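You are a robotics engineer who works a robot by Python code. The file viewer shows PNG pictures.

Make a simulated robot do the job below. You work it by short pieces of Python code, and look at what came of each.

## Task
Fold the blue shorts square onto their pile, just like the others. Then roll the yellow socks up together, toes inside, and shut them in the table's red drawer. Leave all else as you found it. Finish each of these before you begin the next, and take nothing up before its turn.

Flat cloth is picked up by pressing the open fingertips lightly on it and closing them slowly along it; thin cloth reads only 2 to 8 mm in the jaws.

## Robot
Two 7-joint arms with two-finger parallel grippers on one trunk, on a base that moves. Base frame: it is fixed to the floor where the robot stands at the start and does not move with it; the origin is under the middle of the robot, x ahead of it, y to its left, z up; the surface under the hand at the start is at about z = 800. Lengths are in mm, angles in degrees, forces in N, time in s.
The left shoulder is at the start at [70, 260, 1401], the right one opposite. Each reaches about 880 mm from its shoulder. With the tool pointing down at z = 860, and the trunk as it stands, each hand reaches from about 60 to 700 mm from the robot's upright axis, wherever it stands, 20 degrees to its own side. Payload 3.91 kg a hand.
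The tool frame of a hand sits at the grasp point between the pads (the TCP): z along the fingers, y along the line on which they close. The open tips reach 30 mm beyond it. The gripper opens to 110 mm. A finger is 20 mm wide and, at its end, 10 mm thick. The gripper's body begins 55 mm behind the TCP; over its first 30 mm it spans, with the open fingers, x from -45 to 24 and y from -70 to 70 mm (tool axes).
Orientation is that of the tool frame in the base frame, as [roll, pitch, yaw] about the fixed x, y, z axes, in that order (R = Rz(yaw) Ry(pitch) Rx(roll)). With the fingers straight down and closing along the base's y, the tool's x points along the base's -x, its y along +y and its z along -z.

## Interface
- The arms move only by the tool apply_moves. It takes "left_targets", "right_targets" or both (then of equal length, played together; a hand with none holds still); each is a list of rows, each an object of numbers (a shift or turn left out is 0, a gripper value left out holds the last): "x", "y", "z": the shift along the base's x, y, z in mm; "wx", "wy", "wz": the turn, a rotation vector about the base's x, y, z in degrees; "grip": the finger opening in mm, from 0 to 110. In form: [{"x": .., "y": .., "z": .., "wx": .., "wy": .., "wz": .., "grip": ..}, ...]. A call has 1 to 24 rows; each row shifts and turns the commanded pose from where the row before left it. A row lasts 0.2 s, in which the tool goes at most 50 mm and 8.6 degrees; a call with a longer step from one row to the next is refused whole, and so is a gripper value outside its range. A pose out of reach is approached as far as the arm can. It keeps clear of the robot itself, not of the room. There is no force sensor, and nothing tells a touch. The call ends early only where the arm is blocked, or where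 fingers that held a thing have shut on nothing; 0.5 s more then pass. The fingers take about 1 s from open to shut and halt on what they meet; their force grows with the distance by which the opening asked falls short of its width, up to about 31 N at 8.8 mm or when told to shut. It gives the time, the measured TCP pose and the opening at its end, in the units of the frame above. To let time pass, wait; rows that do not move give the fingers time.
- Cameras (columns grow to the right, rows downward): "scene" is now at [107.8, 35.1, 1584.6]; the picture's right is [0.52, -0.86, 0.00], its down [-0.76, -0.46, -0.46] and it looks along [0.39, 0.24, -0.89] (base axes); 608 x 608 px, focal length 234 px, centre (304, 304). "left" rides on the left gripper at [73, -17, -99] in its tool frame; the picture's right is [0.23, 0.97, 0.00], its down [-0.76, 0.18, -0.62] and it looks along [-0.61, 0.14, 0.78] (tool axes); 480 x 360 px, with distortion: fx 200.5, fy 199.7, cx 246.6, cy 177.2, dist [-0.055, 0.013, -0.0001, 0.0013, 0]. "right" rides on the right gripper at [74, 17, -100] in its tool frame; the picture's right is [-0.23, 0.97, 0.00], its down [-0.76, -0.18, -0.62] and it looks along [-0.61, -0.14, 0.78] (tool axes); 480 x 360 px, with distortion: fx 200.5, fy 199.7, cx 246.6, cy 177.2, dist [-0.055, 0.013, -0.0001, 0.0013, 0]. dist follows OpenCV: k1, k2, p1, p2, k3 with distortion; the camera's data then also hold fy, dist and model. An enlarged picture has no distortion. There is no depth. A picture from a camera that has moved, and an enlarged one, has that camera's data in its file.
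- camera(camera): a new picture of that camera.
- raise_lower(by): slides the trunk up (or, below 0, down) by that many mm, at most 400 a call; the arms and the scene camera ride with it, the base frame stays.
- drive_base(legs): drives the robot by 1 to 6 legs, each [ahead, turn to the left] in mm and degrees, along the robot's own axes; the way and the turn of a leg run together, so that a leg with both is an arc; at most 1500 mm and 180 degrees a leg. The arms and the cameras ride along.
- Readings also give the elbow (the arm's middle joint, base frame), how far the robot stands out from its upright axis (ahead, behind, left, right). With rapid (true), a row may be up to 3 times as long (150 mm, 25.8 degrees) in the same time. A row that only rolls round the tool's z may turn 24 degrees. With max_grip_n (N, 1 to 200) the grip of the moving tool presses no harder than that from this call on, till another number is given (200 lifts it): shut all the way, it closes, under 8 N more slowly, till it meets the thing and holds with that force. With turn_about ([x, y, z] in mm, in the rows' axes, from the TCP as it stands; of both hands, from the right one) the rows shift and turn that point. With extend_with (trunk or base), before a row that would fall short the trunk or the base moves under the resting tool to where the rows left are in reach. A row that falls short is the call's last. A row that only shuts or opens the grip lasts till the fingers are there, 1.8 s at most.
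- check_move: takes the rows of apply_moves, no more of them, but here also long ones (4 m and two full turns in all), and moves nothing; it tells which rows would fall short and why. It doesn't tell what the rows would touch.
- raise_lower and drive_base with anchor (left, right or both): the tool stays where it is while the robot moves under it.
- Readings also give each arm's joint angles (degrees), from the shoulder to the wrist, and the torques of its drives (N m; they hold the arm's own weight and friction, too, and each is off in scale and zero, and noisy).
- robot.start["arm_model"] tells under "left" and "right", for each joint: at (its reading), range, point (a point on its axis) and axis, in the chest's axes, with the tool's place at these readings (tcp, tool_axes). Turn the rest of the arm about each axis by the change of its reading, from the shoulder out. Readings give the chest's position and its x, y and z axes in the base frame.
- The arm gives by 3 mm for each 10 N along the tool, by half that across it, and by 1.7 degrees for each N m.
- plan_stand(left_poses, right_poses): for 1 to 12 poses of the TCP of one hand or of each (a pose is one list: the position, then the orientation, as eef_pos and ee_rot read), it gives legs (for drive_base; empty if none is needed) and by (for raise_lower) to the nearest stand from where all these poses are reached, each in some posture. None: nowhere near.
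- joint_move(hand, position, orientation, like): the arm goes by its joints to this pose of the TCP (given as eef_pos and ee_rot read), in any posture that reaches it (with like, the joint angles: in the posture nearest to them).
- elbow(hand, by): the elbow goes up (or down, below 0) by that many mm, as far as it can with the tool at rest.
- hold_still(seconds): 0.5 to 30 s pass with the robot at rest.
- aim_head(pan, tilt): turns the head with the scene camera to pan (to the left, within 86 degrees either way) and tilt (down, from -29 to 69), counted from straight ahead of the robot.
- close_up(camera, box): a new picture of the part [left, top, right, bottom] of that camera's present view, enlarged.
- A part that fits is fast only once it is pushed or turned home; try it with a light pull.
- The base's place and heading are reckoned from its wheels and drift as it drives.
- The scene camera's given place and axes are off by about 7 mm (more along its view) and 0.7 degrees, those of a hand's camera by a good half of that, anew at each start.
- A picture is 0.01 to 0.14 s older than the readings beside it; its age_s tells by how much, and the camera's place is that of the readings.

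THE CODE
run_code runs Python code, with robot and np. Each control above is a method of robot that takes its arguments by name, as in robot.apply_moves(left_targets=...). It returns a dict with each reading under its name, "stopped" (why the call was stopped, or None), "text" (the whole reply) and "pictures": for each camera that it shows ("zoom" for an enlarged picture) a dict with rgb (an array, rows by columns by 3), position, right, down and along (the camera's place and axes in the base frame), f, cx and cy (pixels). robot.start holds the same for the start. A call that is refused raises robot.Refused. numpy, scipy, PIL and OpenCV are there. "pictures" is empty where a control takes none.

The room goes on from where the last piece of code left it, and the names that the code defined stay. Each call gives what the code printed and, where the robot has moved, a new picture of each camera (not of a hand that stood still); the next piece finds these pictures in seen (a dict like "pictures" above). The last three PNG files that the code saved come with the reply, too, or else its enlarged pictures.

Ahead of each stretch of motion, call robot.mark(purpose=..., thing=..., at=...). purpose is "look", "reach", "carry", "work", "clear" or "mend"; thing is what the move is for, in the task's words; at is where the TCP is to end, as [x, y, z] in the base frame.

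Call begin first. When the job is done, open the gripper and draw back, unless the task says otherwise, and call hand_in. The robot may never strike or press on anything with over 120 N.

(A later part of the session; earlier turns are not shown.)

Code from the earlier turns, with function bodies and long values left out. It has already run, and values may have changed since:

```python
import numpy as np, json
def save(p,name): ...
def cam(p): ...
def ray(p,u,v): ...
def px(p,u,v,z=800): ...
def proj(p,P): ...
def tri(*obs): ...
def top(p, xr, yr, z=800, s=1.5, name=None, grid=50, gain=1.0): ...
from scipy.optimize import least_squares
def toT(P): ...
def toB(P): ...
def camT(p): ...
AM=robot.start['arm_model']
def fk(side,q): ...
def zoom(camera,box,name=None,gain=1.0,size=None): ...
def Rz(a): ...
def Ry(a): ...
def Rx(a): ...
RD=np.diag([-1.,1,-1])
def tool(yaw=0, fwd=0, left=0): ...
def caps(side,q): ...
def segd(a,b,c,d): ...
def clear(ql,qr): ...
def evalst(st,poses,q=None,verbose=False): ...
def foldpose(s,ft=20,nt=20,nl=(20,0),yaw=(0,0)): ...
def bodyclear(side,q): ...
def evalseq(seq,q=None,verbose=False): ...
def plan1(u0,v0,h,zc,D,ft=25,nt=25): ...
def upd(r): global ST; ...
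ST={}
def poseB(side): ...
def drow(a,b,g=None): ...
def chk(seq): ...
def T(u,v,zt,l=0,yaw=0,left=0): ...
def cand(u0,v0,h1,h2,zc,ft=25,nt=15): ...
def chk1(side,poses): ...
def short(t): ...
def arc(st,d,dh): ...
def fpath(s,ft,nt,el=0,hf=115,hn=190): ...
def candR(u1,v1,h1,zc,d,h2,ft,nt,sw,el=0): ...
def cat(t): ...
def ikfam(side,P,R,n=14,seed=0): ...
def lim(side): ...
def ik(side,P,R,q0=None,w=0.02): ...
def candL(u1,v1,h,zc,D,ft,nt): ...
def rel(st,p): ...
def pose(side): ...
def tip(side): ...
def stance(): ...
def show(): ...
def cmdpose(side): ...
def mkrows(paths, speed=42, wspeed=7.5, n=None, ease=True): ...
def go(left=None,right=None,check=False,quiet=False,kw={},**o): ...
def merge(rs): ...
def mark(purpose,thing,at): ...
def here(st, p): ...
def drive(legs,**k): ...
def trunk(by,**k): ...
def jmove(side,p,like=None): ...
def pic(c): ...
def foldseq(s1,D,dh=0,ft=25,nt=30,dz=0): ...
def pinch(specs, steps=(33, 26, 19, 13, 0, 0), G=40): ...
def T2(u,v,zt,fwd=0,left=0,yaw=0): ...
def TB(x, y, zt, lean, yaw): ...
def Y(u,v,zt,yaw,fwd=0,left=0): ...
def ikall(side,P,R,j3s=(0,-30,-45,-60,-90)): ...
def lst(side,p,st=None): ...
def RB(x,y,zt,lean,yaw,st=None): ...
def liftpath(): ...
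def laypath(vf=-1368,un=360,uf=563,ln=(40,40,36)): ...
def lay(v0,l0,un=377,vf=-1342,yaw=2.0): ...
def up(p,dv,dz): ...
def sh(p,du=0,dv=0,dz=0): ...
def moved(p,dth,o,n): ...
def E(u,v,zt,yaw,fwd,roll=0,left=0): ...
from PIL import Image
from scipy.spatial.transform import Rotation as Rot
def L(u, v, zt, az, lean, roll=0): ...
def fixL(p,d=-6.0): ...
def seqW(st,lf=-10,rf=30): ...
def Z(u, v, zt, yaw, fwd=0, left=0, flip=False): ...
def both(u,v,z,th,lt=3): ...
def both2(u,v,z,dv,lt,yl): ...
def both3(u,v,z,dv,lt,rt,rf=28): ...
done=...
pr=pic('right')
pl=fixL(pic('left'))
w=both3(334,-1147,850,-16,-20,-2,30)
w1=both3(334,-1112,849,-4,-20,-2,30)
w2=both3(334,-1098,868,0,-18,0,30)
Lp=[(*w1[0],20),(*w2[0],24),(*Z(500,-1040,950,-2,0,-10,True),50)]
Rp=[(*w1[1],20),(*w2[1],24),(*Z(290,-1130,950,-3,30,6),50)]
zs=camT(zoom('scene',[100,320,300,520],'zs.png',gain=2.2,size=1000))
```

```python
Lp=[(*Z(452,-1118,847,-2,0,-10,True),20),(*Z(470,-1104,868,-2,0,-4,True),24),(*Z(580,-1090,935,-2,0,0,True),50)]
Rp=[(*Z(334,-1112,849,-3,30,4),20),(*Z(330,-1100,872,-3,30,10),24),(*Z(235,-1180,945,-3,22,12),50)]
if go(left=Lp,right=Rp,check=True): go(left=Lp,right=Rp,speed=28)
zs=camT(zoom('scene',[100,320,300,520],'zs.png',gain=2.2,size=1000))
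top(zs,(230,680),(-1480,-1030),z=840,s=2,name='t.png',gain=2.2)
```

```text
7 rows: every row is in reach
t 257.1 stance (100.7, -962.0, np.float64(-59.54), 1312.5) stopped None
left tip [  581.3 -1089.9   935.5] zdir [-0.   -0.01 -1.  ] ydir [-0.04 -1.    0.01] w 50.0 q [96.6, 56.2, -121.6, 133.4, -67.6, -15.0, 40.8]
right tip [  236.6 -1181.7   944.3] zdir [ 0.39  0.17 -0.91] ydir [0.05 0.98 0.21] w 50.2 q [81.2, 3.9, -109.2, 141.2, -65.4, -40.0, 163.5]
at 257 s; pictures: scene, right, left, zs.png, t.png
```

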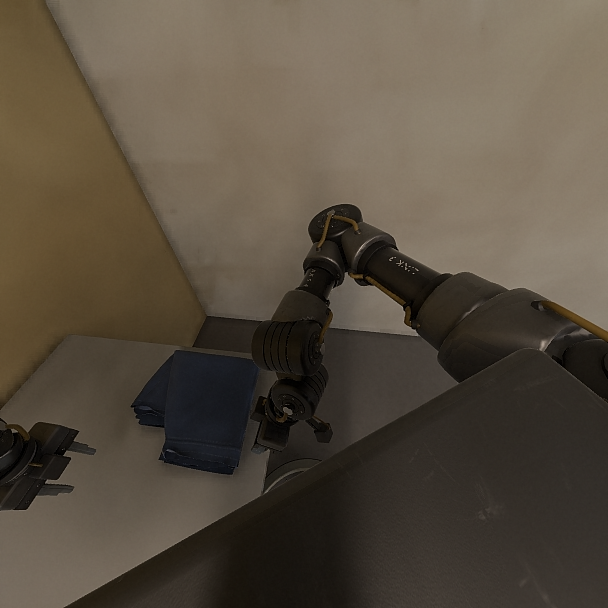

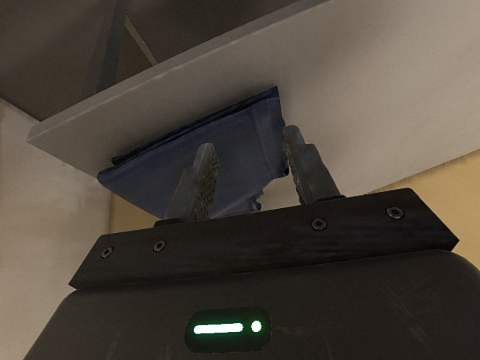

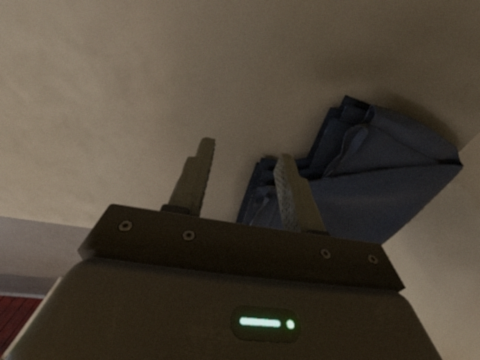

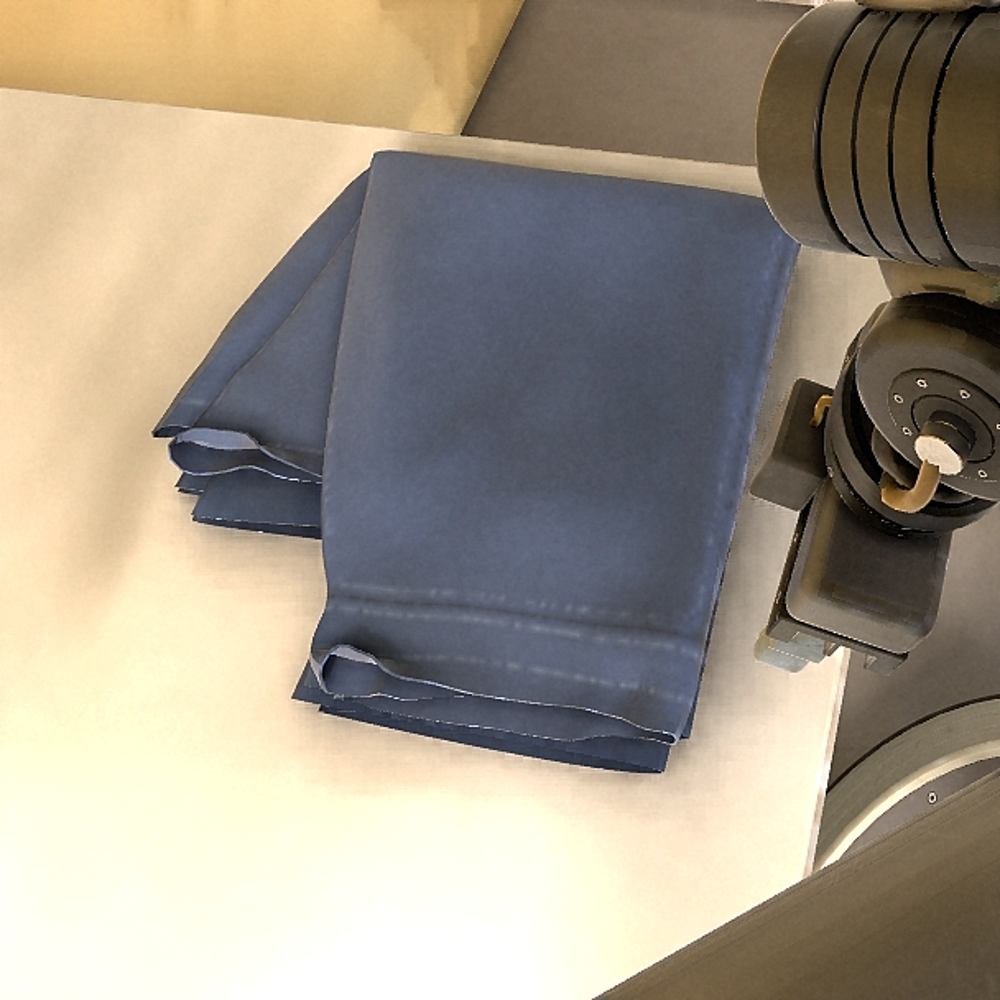

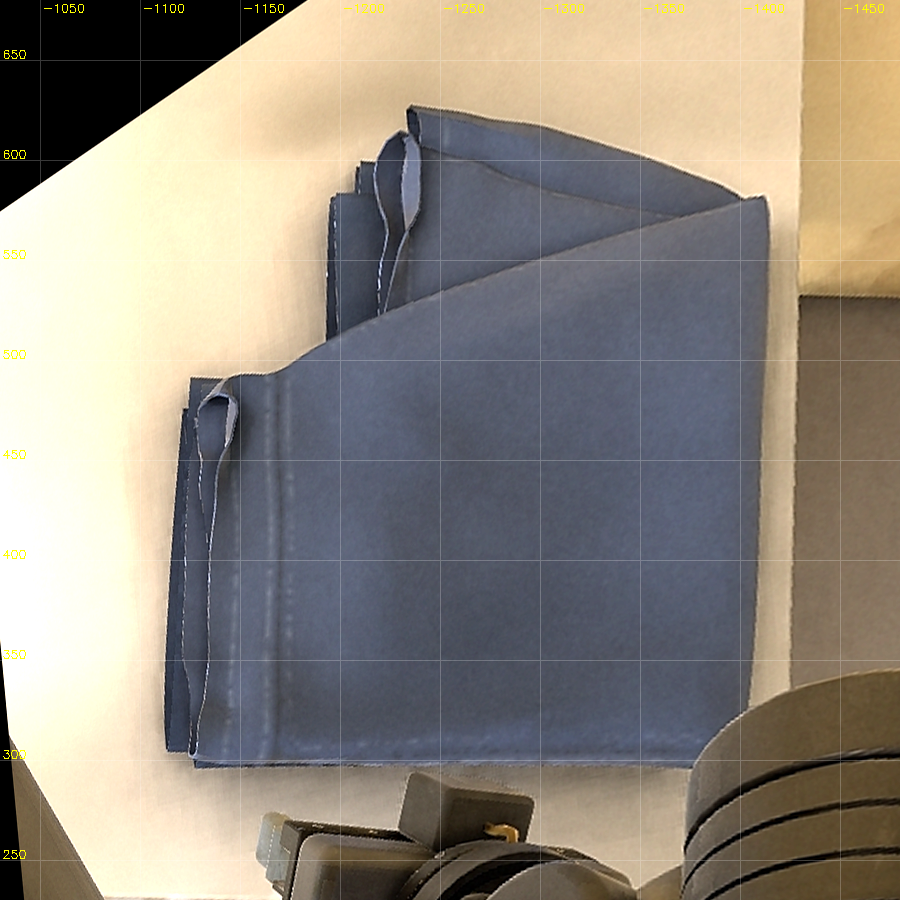

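```python
zr=camT(zoom('right',[80,60,320,240],'zr.png',gain=2.8,size=1200))
zl=fixL(camT(zoom('left',[230,70,480,258],'zl.png',gain=3.0,size=1200)))
```

```text
at 257 s; pictures: zr.png, zl.png
```

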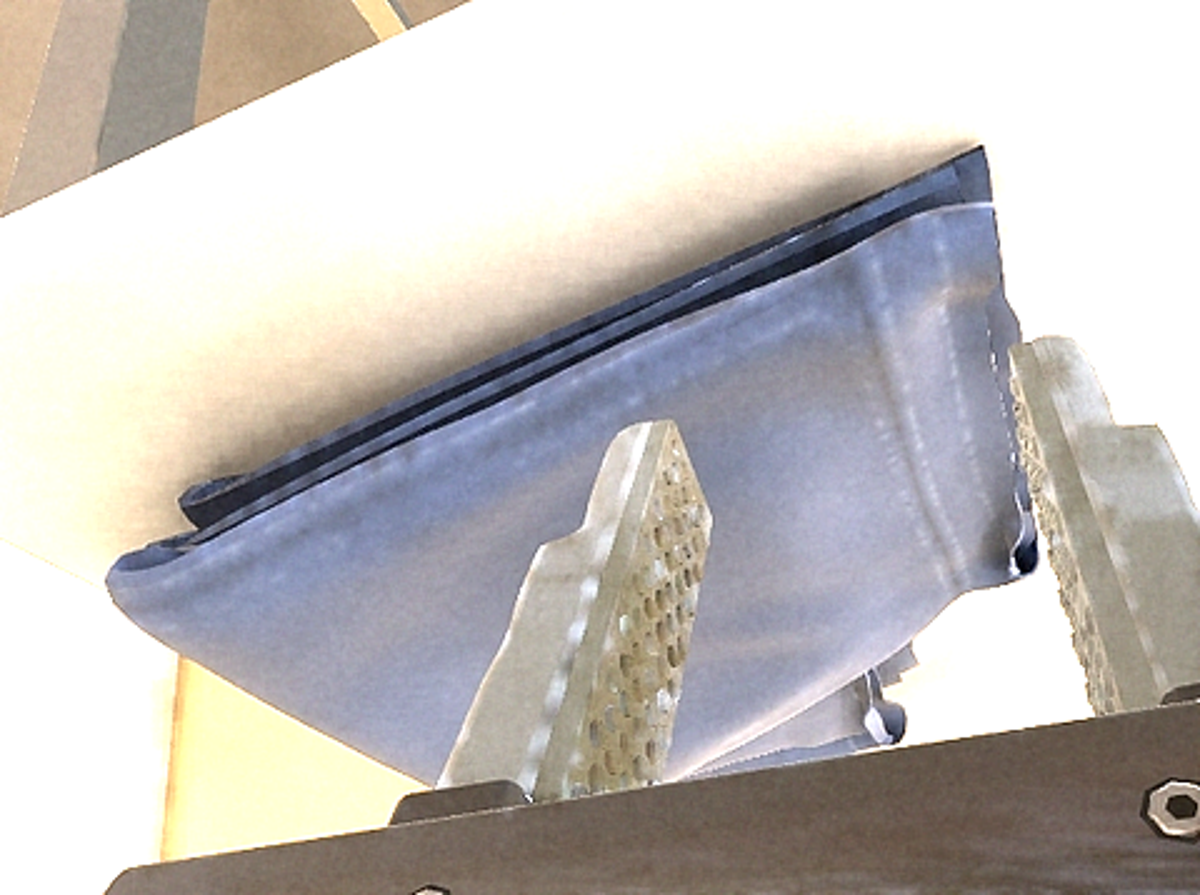

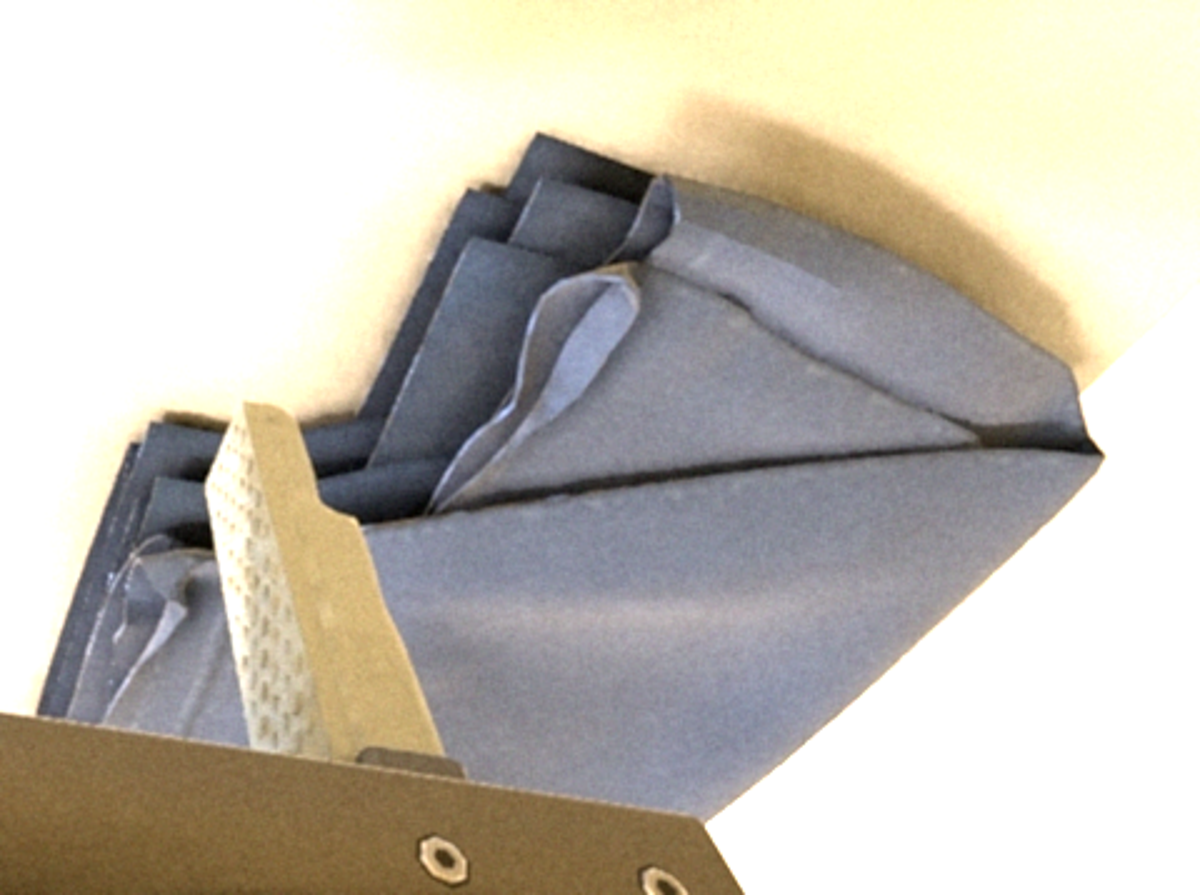

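```python
p0=camT(robot.start['pictures']['scene'])
top(p0,(150,800),(-300,450),z=803,s=1.5,name='t.png',gain=1.6)
Image.fromarray(np.clip(p0['rgb']*1.5,0,255).astype(np.uint8)).resize((1000,1000),Image.BICUBIC).save('s.png')
print(ST['robot x, y, heading'],stance())
```

```text
[294.3, -921.4, -47.8] (100.7, -962.0, np.float64(-59.54), 1312.5)
at 257 s; pictures: t.png, s.png
```

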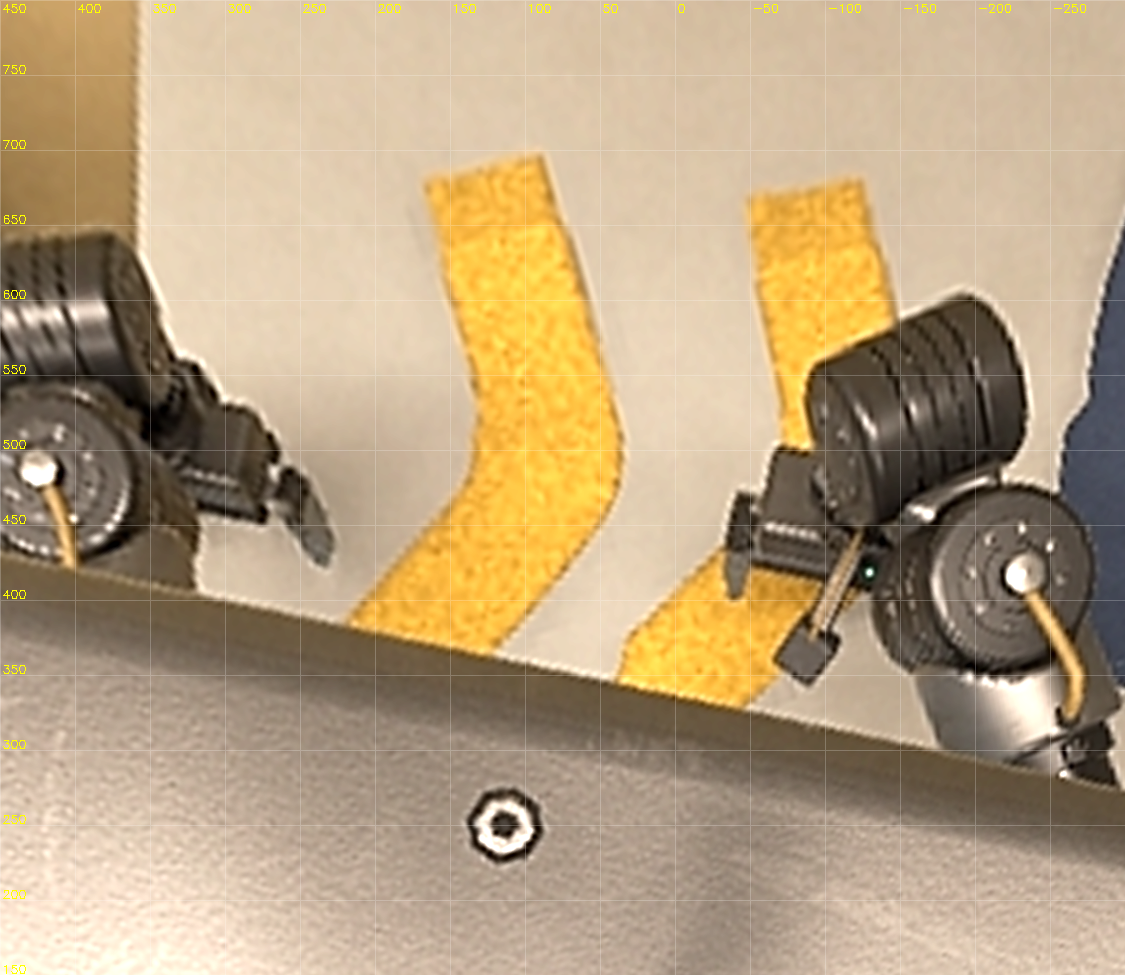

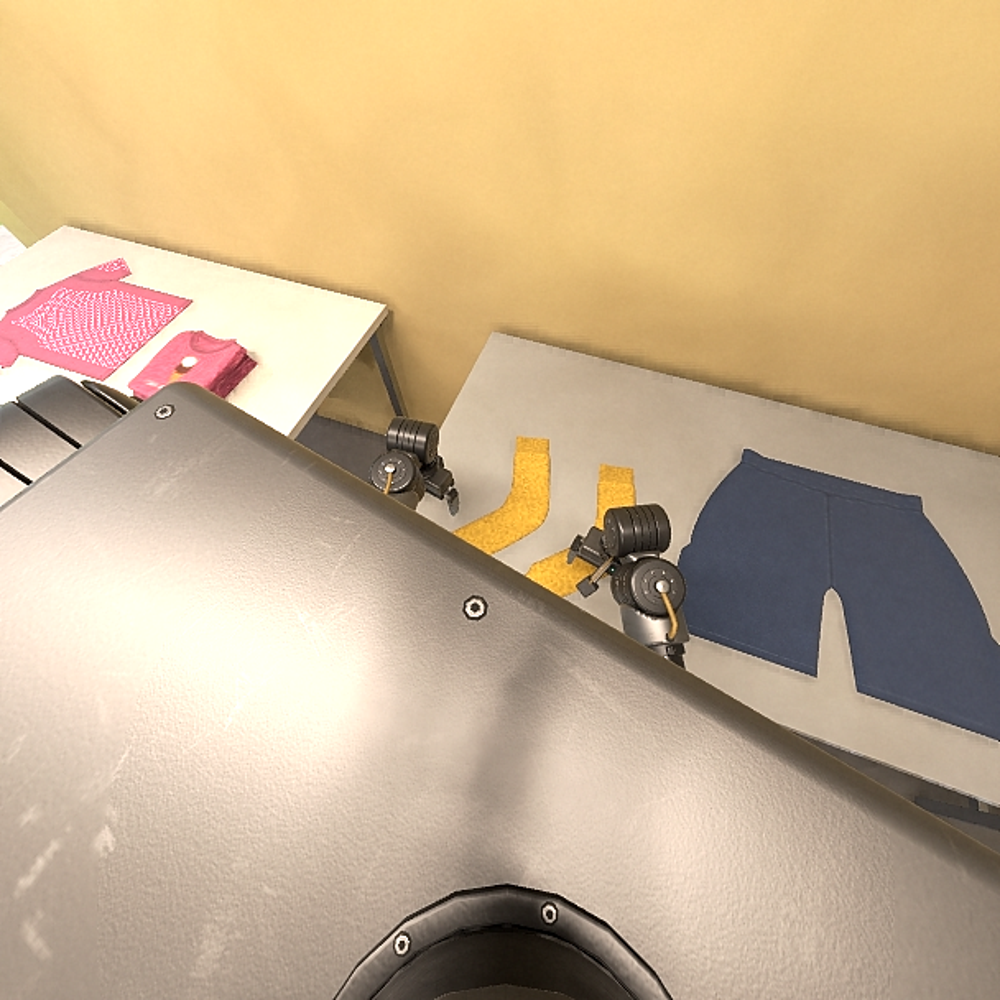

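```python
def H(p,az,roll=0,dip=0):
    # fingertip at p, fingers point along azimuth az (dipping by dip); roll 0: camera up, closing line level
    z=np.array([np.cos(np.radians(az))*np.cos(np.radians(dip)),np.sin(np.radians(az))*np.cos(np.radians(dip)),-np.sin(np.radians(dip))])
    yv=np.cross(z,[0,0,1.]); yv/=np.linalg.norm(yv); x=np.cross(yv,z)
    R=np.stack([x,yv,z],1)@Rz(roll); return (np.array(p,float)-30*R[:,2],R)
print(H([0,0,0],90)[1].round(2))
for zc in (1300,1400):
  st=(0,0,0,zc)
  for ah in (400,500):
    for az in (60,90,115):
        r=ikall('right',*rel(st,H([ah,10,930],az)),j3s=(0,-30,-60,-90))
        print(zc,ah,'R',az,[np.round(q).astype(int).tolist() for q in r])
```

```text
[[ 0.  1.  0.]
 [ 0. -0.  1.]
 [ 1.  0.  0.]]
1300 400 R 60 [[-7, 20, -30, 112, -26, 1, -165], [8, 33, -60, 112, 3, 2, -157], [26, 37, -90, 112, 27, 1, -150]]
1300 400 R 90 [[14, 22, -30, 94, -59, 20, -162], [26, 34, -60, 98, -28, 27, -150], [42, 37, -90, 99, 0, 29, -138]]
1300 400 R 115 [[41, 22, -60, 71, -67, 45, -171], [52, 27, -90, 79, -27, 55, -148]]
1300 500 R 60 [[8, 17, -30, 98, -29, 4, -161], [21, 30, -60, 99, -1, 7, -148], [37, 33, -90, 99, 24, 5, -137]]
1300 500 R 90 [[29, 16, -30, 70, -67, 25, -170], [37, 27, -60, 77, -34, 37, -151], [49, 30, -90, 80, 0, 41, -131]]
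1300 500 R 115 []
1400 400 R 60 [[-10, -2, 0, 86, -61, 5, 167], [6, 27, -60, 92, 2, 19, -161], [21, 30, -90, 91, 29, 16, -147]]
1400 400 R 90 [[23, 26, -60, 75, -35, 38, -166], [35, 30, -90, 78, 0, 42, -145]]
1400 400 R 115 [[48, 8, -90, 34, -66, 72, 166]]
1400 500 R 60 [[5, -1, 0, 70, -60, 6, 167], [18, 23, -60, 78, -1, 23, -154], [31, 26, -90, 77, 27, 20, -136]]
1400 500 R 90 [[46, 4, -60, 14, -74, 59, 156], [42, 20, -90, 55, 0, 55, -138]]
1400 500 R 115 []
at 257 s; pictures: none, as the robot has not moved
```

```python
def K(c,psi,lean,flip=False,past=10):
    # grip across a roll at centre c that rolls toward azimuth psi; lean<0: fingers point ahead, >0: fingers point back
    R=Rz(psi)@Ry(lean)@Rz(90 if flip else -90)@RD; return (np.array(c,float)+(past-30)*R[:,2],R)
print(K([0,0,0],0,40)[1].round(2))
import time
def ik1(side,P,R,q0,j3=None):
    m=AM[side]; lo=np.array(m['range'])[:,0]+2; hi=np.array(m['range'])[:,1]-2; lo[1]=-10
    q0=np.clip(q0,lo+.1,hi-.1)
    def f(x):
        p,Rr,_=fk(side,x); return np.concatenate([p-P,200*Rot.from_matrix(Rr@R.T).as_rotvec(),0.02*(x-q0)])
    s=least_squares(f,q0,bounds=(lo,hi),max_nfev=40,xtol=1e-3,ftol=1e-3); return s.x,np.linalg.norm(s.fun[:6])
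t=time.time()
st=(0,0,0,1300)
for psi in (0,30,55,-30):
  for a,l in((350,150),(450,150),(450,0),(350,-150),(450,-150)):
    out=[]
    for side in('left','right'):
        best=None
        for flip in (False,True):
            for j7 in(-90,90):
                q,e=ik1(side,*rel(st,K([a,l,830],psi,0,flip)),np.array([40,25,-80,100,-40,-50,j7.__float__()]))
                if e>3: continue
                rng=[]
                for sg in(-1,1):
                    qq=q.copy(); last=0
                    for ln in range(10,71,10):
                        qq,e=ik1(side,*rel(st,K([a,l,830],psi,sg*ln,flip)),qq)
                        if e>3: break
                        last=ln
                    rng.append(sg*last)
                if best is None or rng[1]-rng[0]>best[0][1]-best[0][0]: best=(rng,flip)
                break
        out.append((side[0],best))
    print(psi,a,l,out)
print(time.time()-t)
```

```text
[[-0.    0.77 -0.64]
 [ 1.    0.    0.  ]
 [ 0.   -0.64 -0.77]]
0 350 150 [('l', ([-20, 60], False)), ('r', None)]
0 450 150 [('l', ([-70, 40], False)), ('r', None)]
0 450 0 [('l', ([-70, 0], False)), ('r', ([-70, 0], True))]
0 350 -150 [('l', None), ('r', ([-20, 60], False))]
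0 450 -150 [('l', None), ('r', ([-70, 40], False))]
30 350 150 [('l', ([-10, 70], False)), ('r', None)]
30 450 150 [('l', ([-30, 70], False)), ('r', None)]
30 450 0 [('l', ([-10, 60], True)), ('r', ([-70, 0], True))]
30 350 -150 [('l', None), ('r', ([-70, 50], True))]
30 450 -150 [('l', None), ('r', ([-70, 30], True))]
55 350 150 [('l', ([-20, 70], True)), ('r', None)]
55 450 150 [('l', ([-30, 70], False)), ('r', None)]
55 450 0 [('l', ([-10, 70], False)), ('r', ([-70, 10], True))]
55 350 -150 [('l', None), ('r', ([-70, 40], True))]
55 450 -150 [('l', None), ('r', ([-70, 30], True))]
-30 350 150 [('l', ([-70, 50], False)), ('r', None)]
-30 450 150 [('l', ([-70, 30], False)), ('r', None)]
-30 450 0 [('l', ([-70, 0], False)), ('r', ([-10, 60], False))]
-30 350 -150 [('l', None), ('r', ([-10, 70], False))]
-30 450 -150 [('l', None), ('r', ([-30, 70], False))]
11.077717542648315
at 257 s; pictures: none, as the robot has not moved
```

```python
s=stance()
for d,dh in((-230,-30),(-755,0),(70,100)):
    s=arc(s,d,dh); print(np.round(s,1))
mark('reach','yellow socks',(330,10,930))
r=drive([[-230,-30],[-755,0],[70,100]]); print(r['text'][:300])
upd(robot.aim_head(pan=0,tilt=50)); show()
ps=pic('scene')
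Image.fromarray(np.clip(ps['rgb']*1.5,0,255).astype(np.uint8)).resize((1000,1000),Image.BICUBIC).save('s.png')
```

```text
[  40.1 -742.8  -89.5 1312.5]
[  34.    12.1  -89.5 1312.5]
[  81.4  -27.    10.5 1312.5]
t 266.9 stance (91.0, -33.3, np.float64(11.86), 1310.2) stopped None
left tip [364.6 381.5 935.6] zdir [ 0.01 -0.01 -1.  ] ydir [ 0.94 -0.35  0.01] w 50.0 q [98.0, 55.9, -123.2, 133.6, -66.7, -14.7, 40.9]
right tip [344.7  25.8 944.1] zdir [-0.04  0.42 -0.91] ydir [-0.91  0.36  0.21] w 50.2 q [81.7, 3.7, -109.0, 141.3, -65.5, -39.5, 164.0]
time: 266.9
left_eef_pos: [279.2, 447.8, 965.6]
left_ee_rot: [179.6, 0.2, 81.4]
left_width: 50.0
left_joint angles: [98.0, 55.9, -123.2, 133.6, -66.7, -14.7, 40.9]
left_joint torques: [14.99, -2.26, 5.81, 1.32, -0.08, 0.1, 0.11]
left_elbow: [148.0, 620.0, 1326.0]
right_eef_pos: [336.1, 83.3, 971.3]

t 268.2 stance (91.0, -33.3, np.float64(11.86), 1310.2) stopped None
left tip [364.5 381.6 935.7] zdir [ 0.01 -0.01 -1.  ] ydir [ 0.94 -0.35  0.01] w 50.0 q [98.0, 55.9, -123.2, 133.6, -66.7, -14.7, 40.9]
right tip [344.5  25.8 944.2] zdir [-0.04  0.42 -0.91] ydir [-0.91  0.36  0.21] w 50.2 q [81.7, 3.7, -109.0, 141.3, -65.4, -39.5, 164.0]
at 268 s; pictures: scene, right, left, s.png
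```

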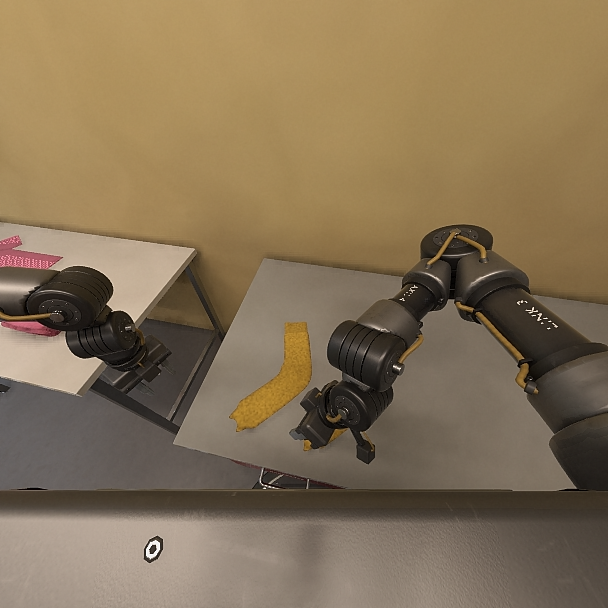

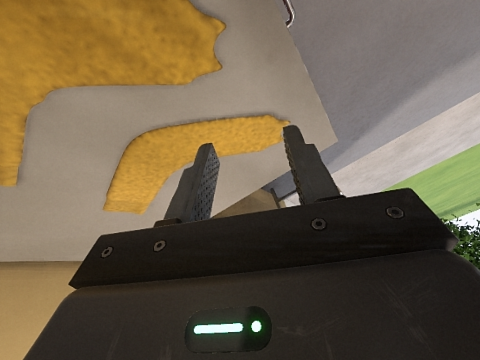

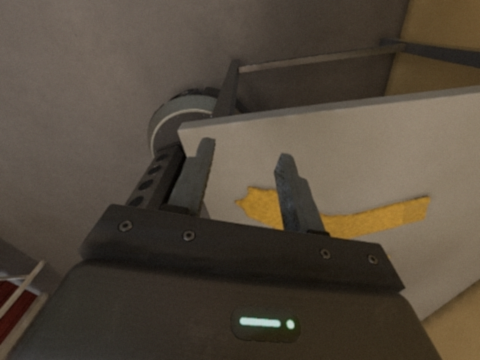

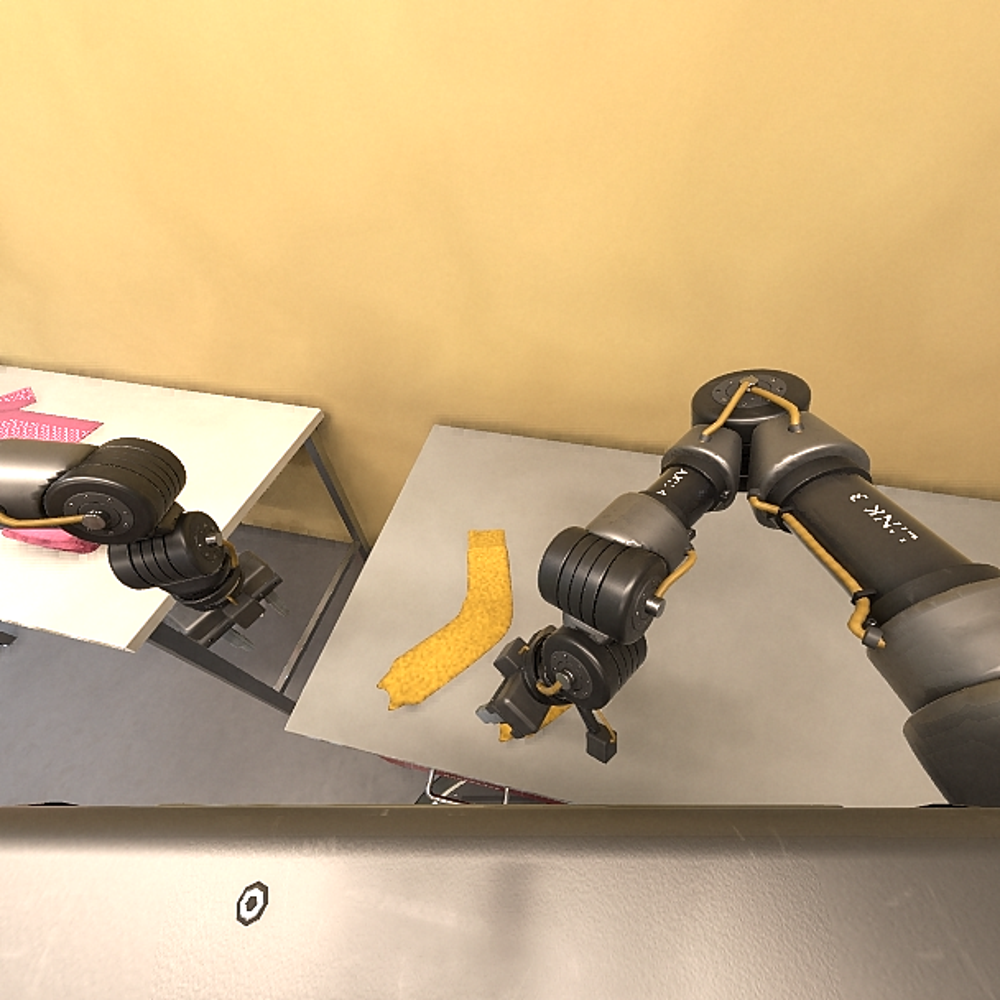

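```python
zs=camT(zoom('scene',[165,300,385,520]))
pr=pic('right')
a=top(zs,(180,740),(-200,400),z=803,s=1.6,name='t.png',gain=1.4)
b=top(pr,(180,740),(-200,400),z=803,s=1.6,name='t2.png',gain=1.4)
zr=camT(zoom('right',[60,0,320,195],'zr.png',gain=1.4,size=1200))
```

```text
at 268 s; pictures: t.png, t2.png, zr.png
```

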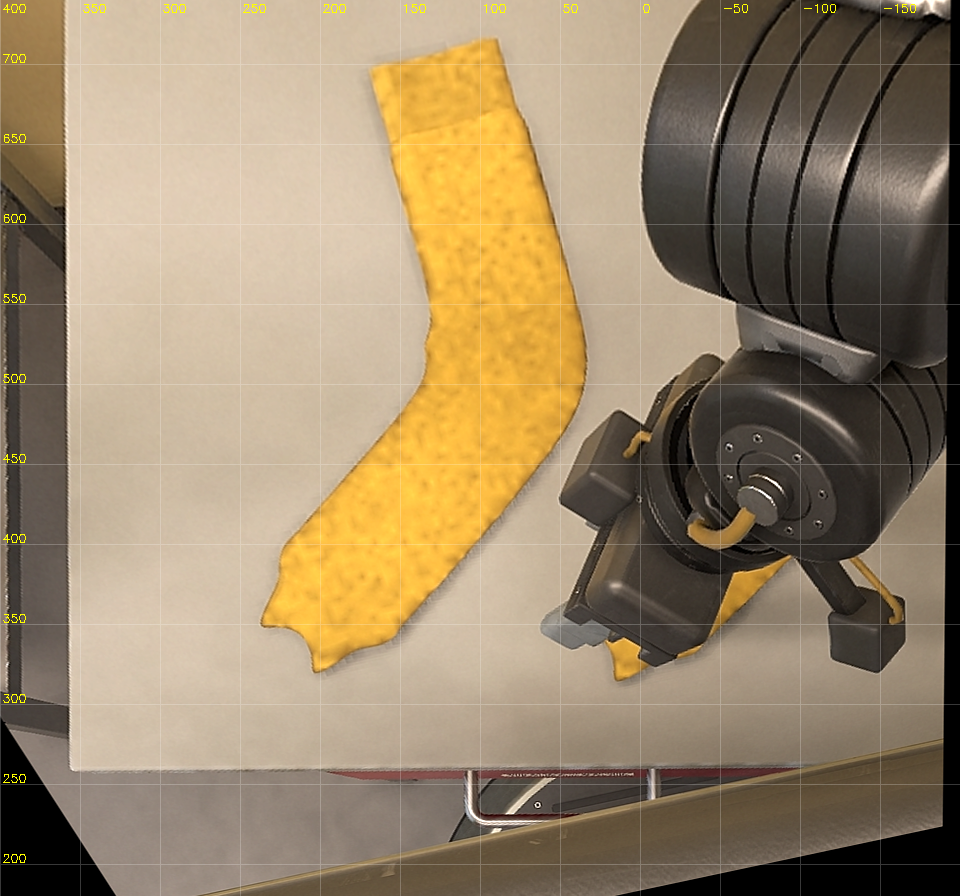

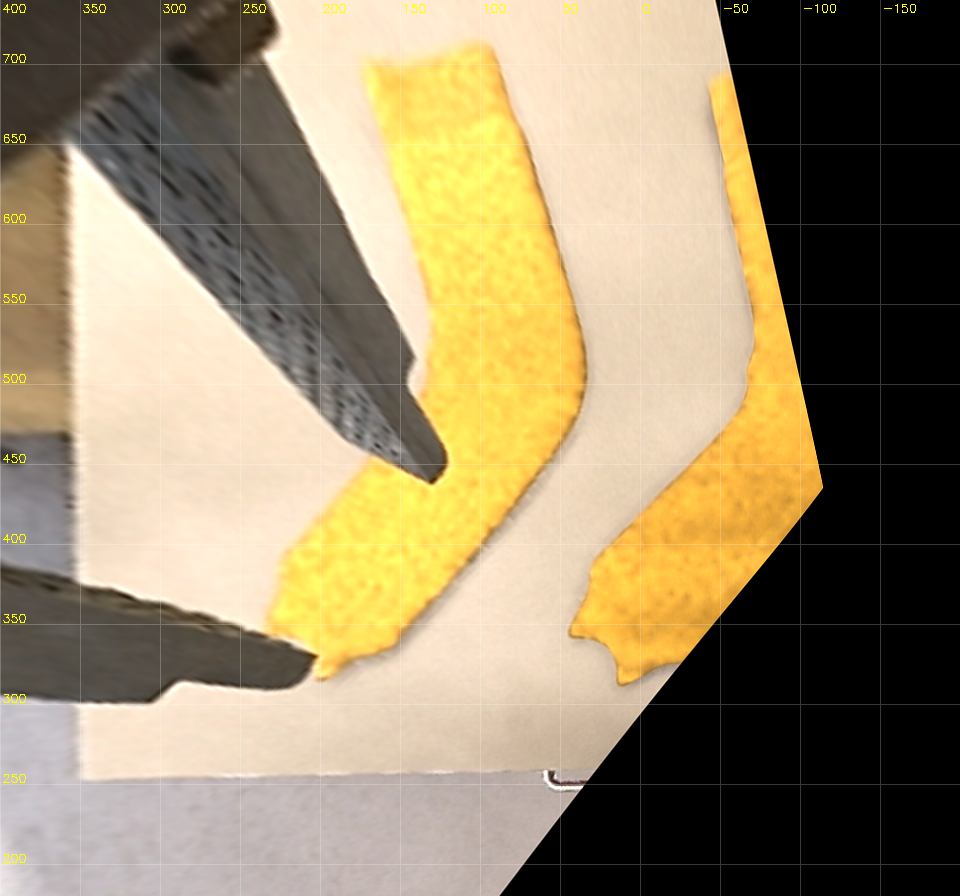

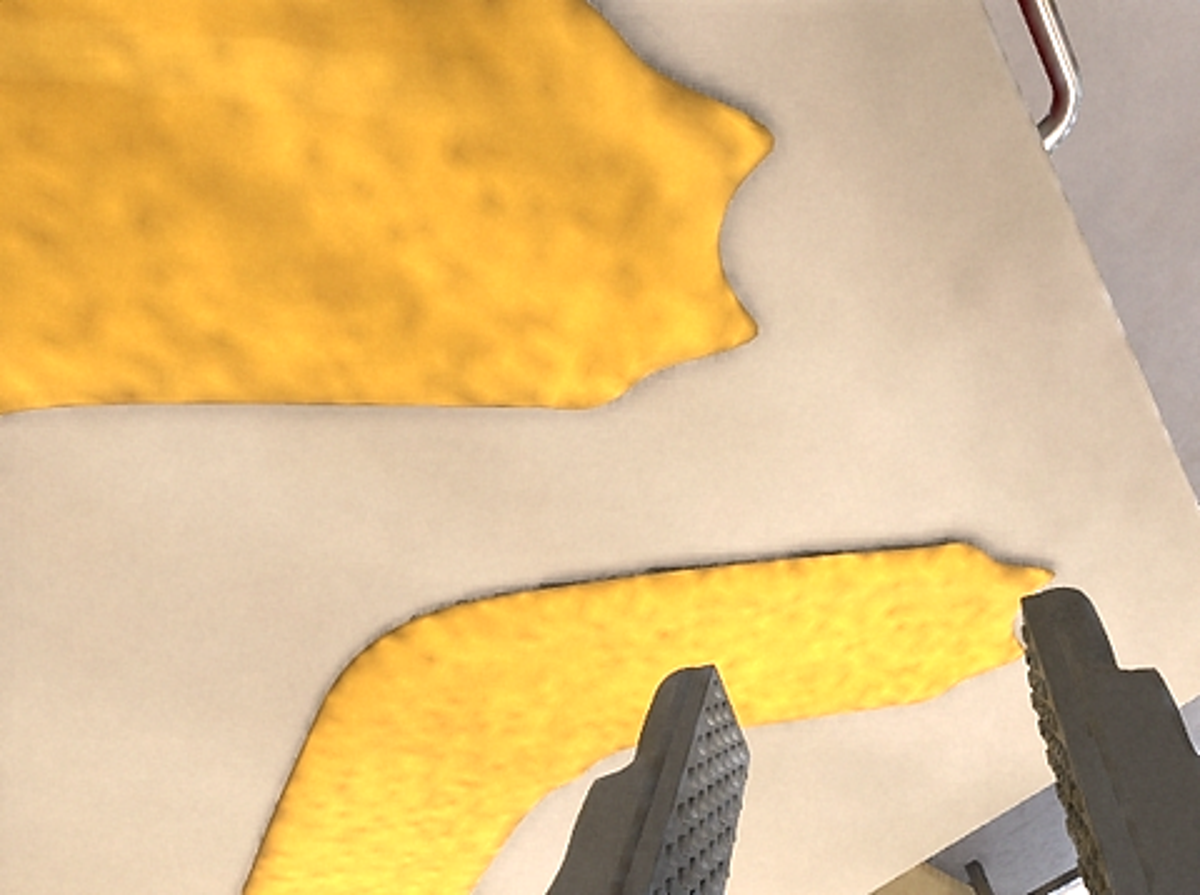

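```python
def Gp(p,psi,side=0,pitch=0,flip=False):
    # fingertip at p, closing along azimuth psi; side>0 fingers lean to the left of psi; pitch>0 fingers point back
    R=Rz(psi)@Ry(pitch)@Rx(side)@Rz(90 if flip else -90)@RD; return (np.array(p,float)-30*R[:,2],R)
def stack_seq(st,sl=-20,sr=25):
    return [(st,Gp([372,200,900],-35,-10),Gp([520,-60,920],-5,22,0,True)),
     (st,Gp([358,-3,850],-44.5,sl),Gp([665,-88,850],10,sr,0,True)),
     (st,Gp([358,-3,804],-44.5,sl),Gp([665,-88,804],10,sr,0,True)),
     (st,Gp([368,60,880],-44.5,sl),Gp([660,-20,880],10,sr,0,True)),
     (st,Gp([368,170,860],-42,sl),Gp([668,100,860],13,sr,0,True)),
     (st,Gp([365,190,808],-42,sl),Gp([674,121,808],13,sr,0,True))]
s=stance()
for dz in(0,-50):
  for sl,sr in((-20,25),(-12,15),(-25,35)):
    print(dz,sl,sr,chk(stack_seq((s[0],s[1],s[2],s[3]+dz),sl,sr))['text'])
```

```text
0 -20 25 every row is in reach
0 -12 15 every row is in reach
0 -25 35 every row is in reach
-50 -20 25 every row is in reach
-50 -12 15 every row is in reach
-50 -25 35 every row is in reach
at 268 s; pictures: scene
```

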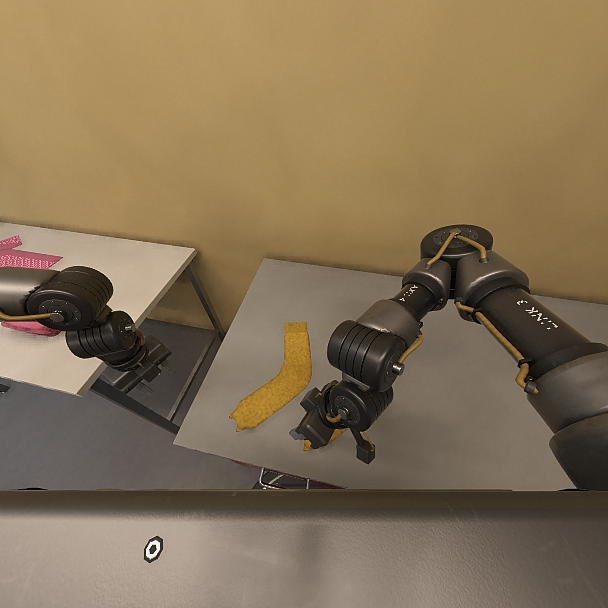

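```python
mark('reach','yellow socks: right sock',(358,-3,840))
Lp=[(*Gp([372,190,905],-33,-6),40),(*Gp([358,-3,845],-44.5,-12),40)]
Rp=[(*Gp([520,-60,920],-5,18,0,True),40),(*Gp([662,-88,845],10,15,0,True),40)]
if go(left=Lp,right=Rp,check=True): go(left=Lp,right=Rp)
pl=fixL(pic('left')); pr=pic('right')
a=top(pl,(280,480),(-120,100),z=804,s=3,gain=1.3,grid=20); b=top(pr,(560,760),(-200,20),z=804,s=3,gain=1.3,grid=20)
Image.fromarray(np.hstack([a,b])).save('t.png')
```

```text
11 rows: every row is in reach
t 271.0 stance (91.0, -33.3, np.float64(11.86), 1310.2) stopped None
left tip [358.   -3.1 845. ] zdir [-0.15 -0.15 -0.98] ydir [ 0.71 -0.7  -0.  ] w 40.0 q [76.3, -4.8, -115.3, 111.2, -61.4, -14.8, 55.9]
right tip [661.8 -87.9 845.2] zdir [-0.05  0.26 -0.97] ydir [-0.98 -0.17  0.  ] w 40.2 q [78.6, 28.2, -108.1, 83.5, -52.9, 1.0, 56.6]
at 271 s; pictures: scene, right, left, t.png
```

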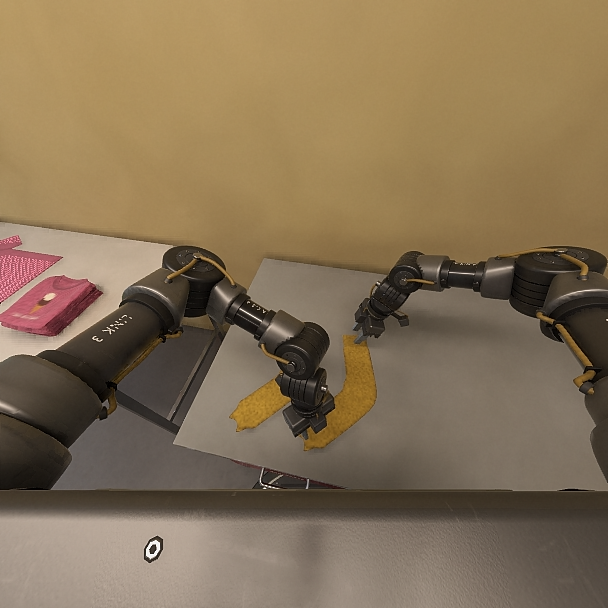

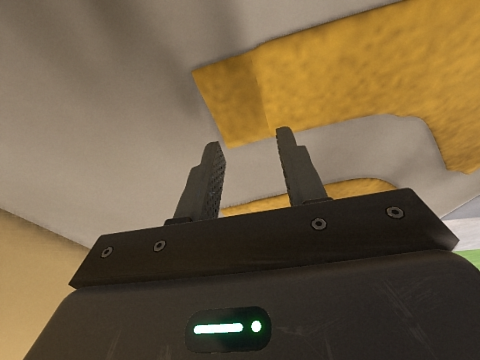

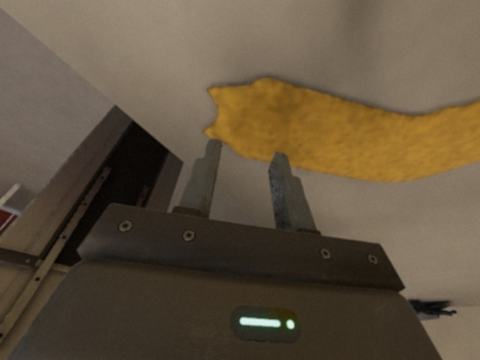

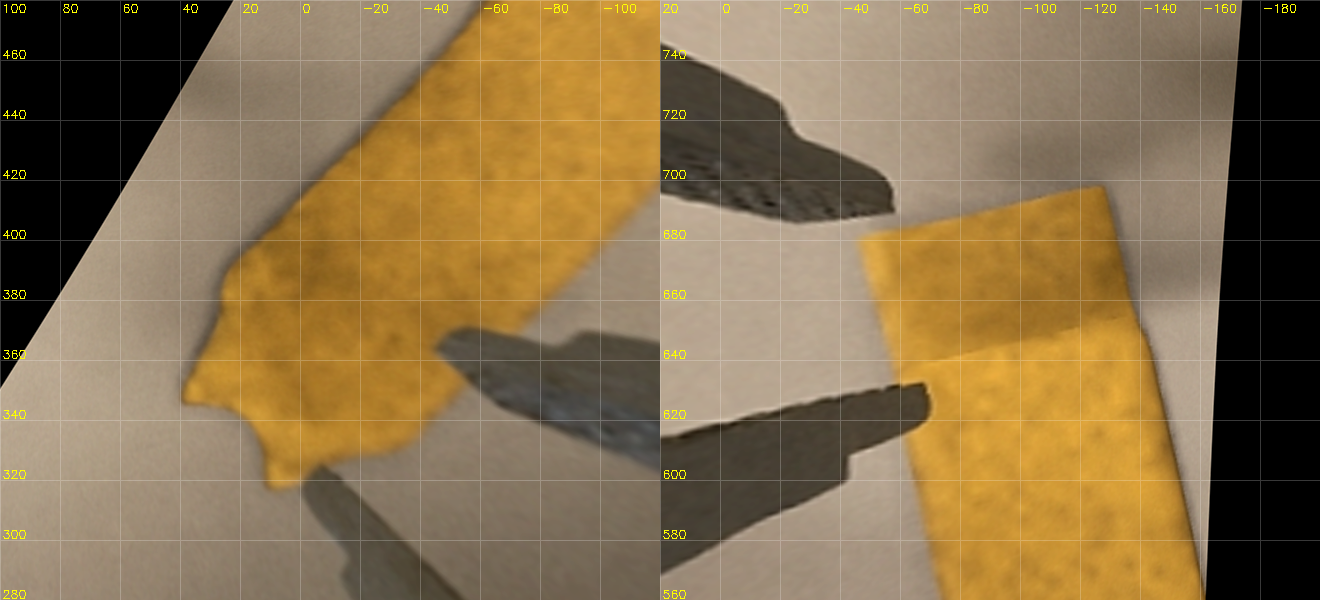

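```python
go(left=[(*Gp([361,-6,803],-44.5,-12),40)],right=[(*Gp([657,-93.5,803.5],11,15,0,True),40)],speed=20)
pinch(dict(left=[0,0,0],right=[0,0,0]),steps=(33,26,19,12,0,0),G=40)
zl=fixL(camT(zoom('left',[130,50,370,230],'zl.png',gain=1.4,size=1000)))
zr=camT(zoom('right',[130,50,370,230],'zr.png',gain=1.4,size=1000))
```

```text
t 272.1 stance (91.0, -33.3, np.float64(11.86), 1310.6) stopped None
left tip [360.5  -6.2 804.2] zdir [-0.15 -0.15 -0.98] ydir [ 0.72 -0.7   0.  ] w 39.8 q [71.5, -5.0, -118.1, 104.5, -58.6, -16.7, 49.5]
right tip [656.9 -93.4 804.6] zdir [-0.05  0.26 -0.97] ydir [-0.98 -0.19  0.  ] w 40.2 q [75.0, 26.9, -110.7, 79.2, -48.4, 1.0, 52.9]
t 279.5 stance (91.0, -33.3, np.float64(11.86), 1310.4) stopped None
left tip [360.5  -6.7 804.2] zdir [-0.14 -0.15 -0.98] ydir [ 0.72 -0.7   0.  ] w 4.0 q [71.6, -5.3, -118.1, 104.5, -59.0, -17.0, 50.1]
right tip [656.8 -93.4 804.7] zdir [-0.05  0.26 -0.96] ydir [-0.98 -0.19 -0.  ] w 4.8 q [75.0, 27.1, -110.7, 79.6, -48.2, 0.7, 52.9]
at 280 s; pictures: scene, right, left, zl.png, zr.png
```

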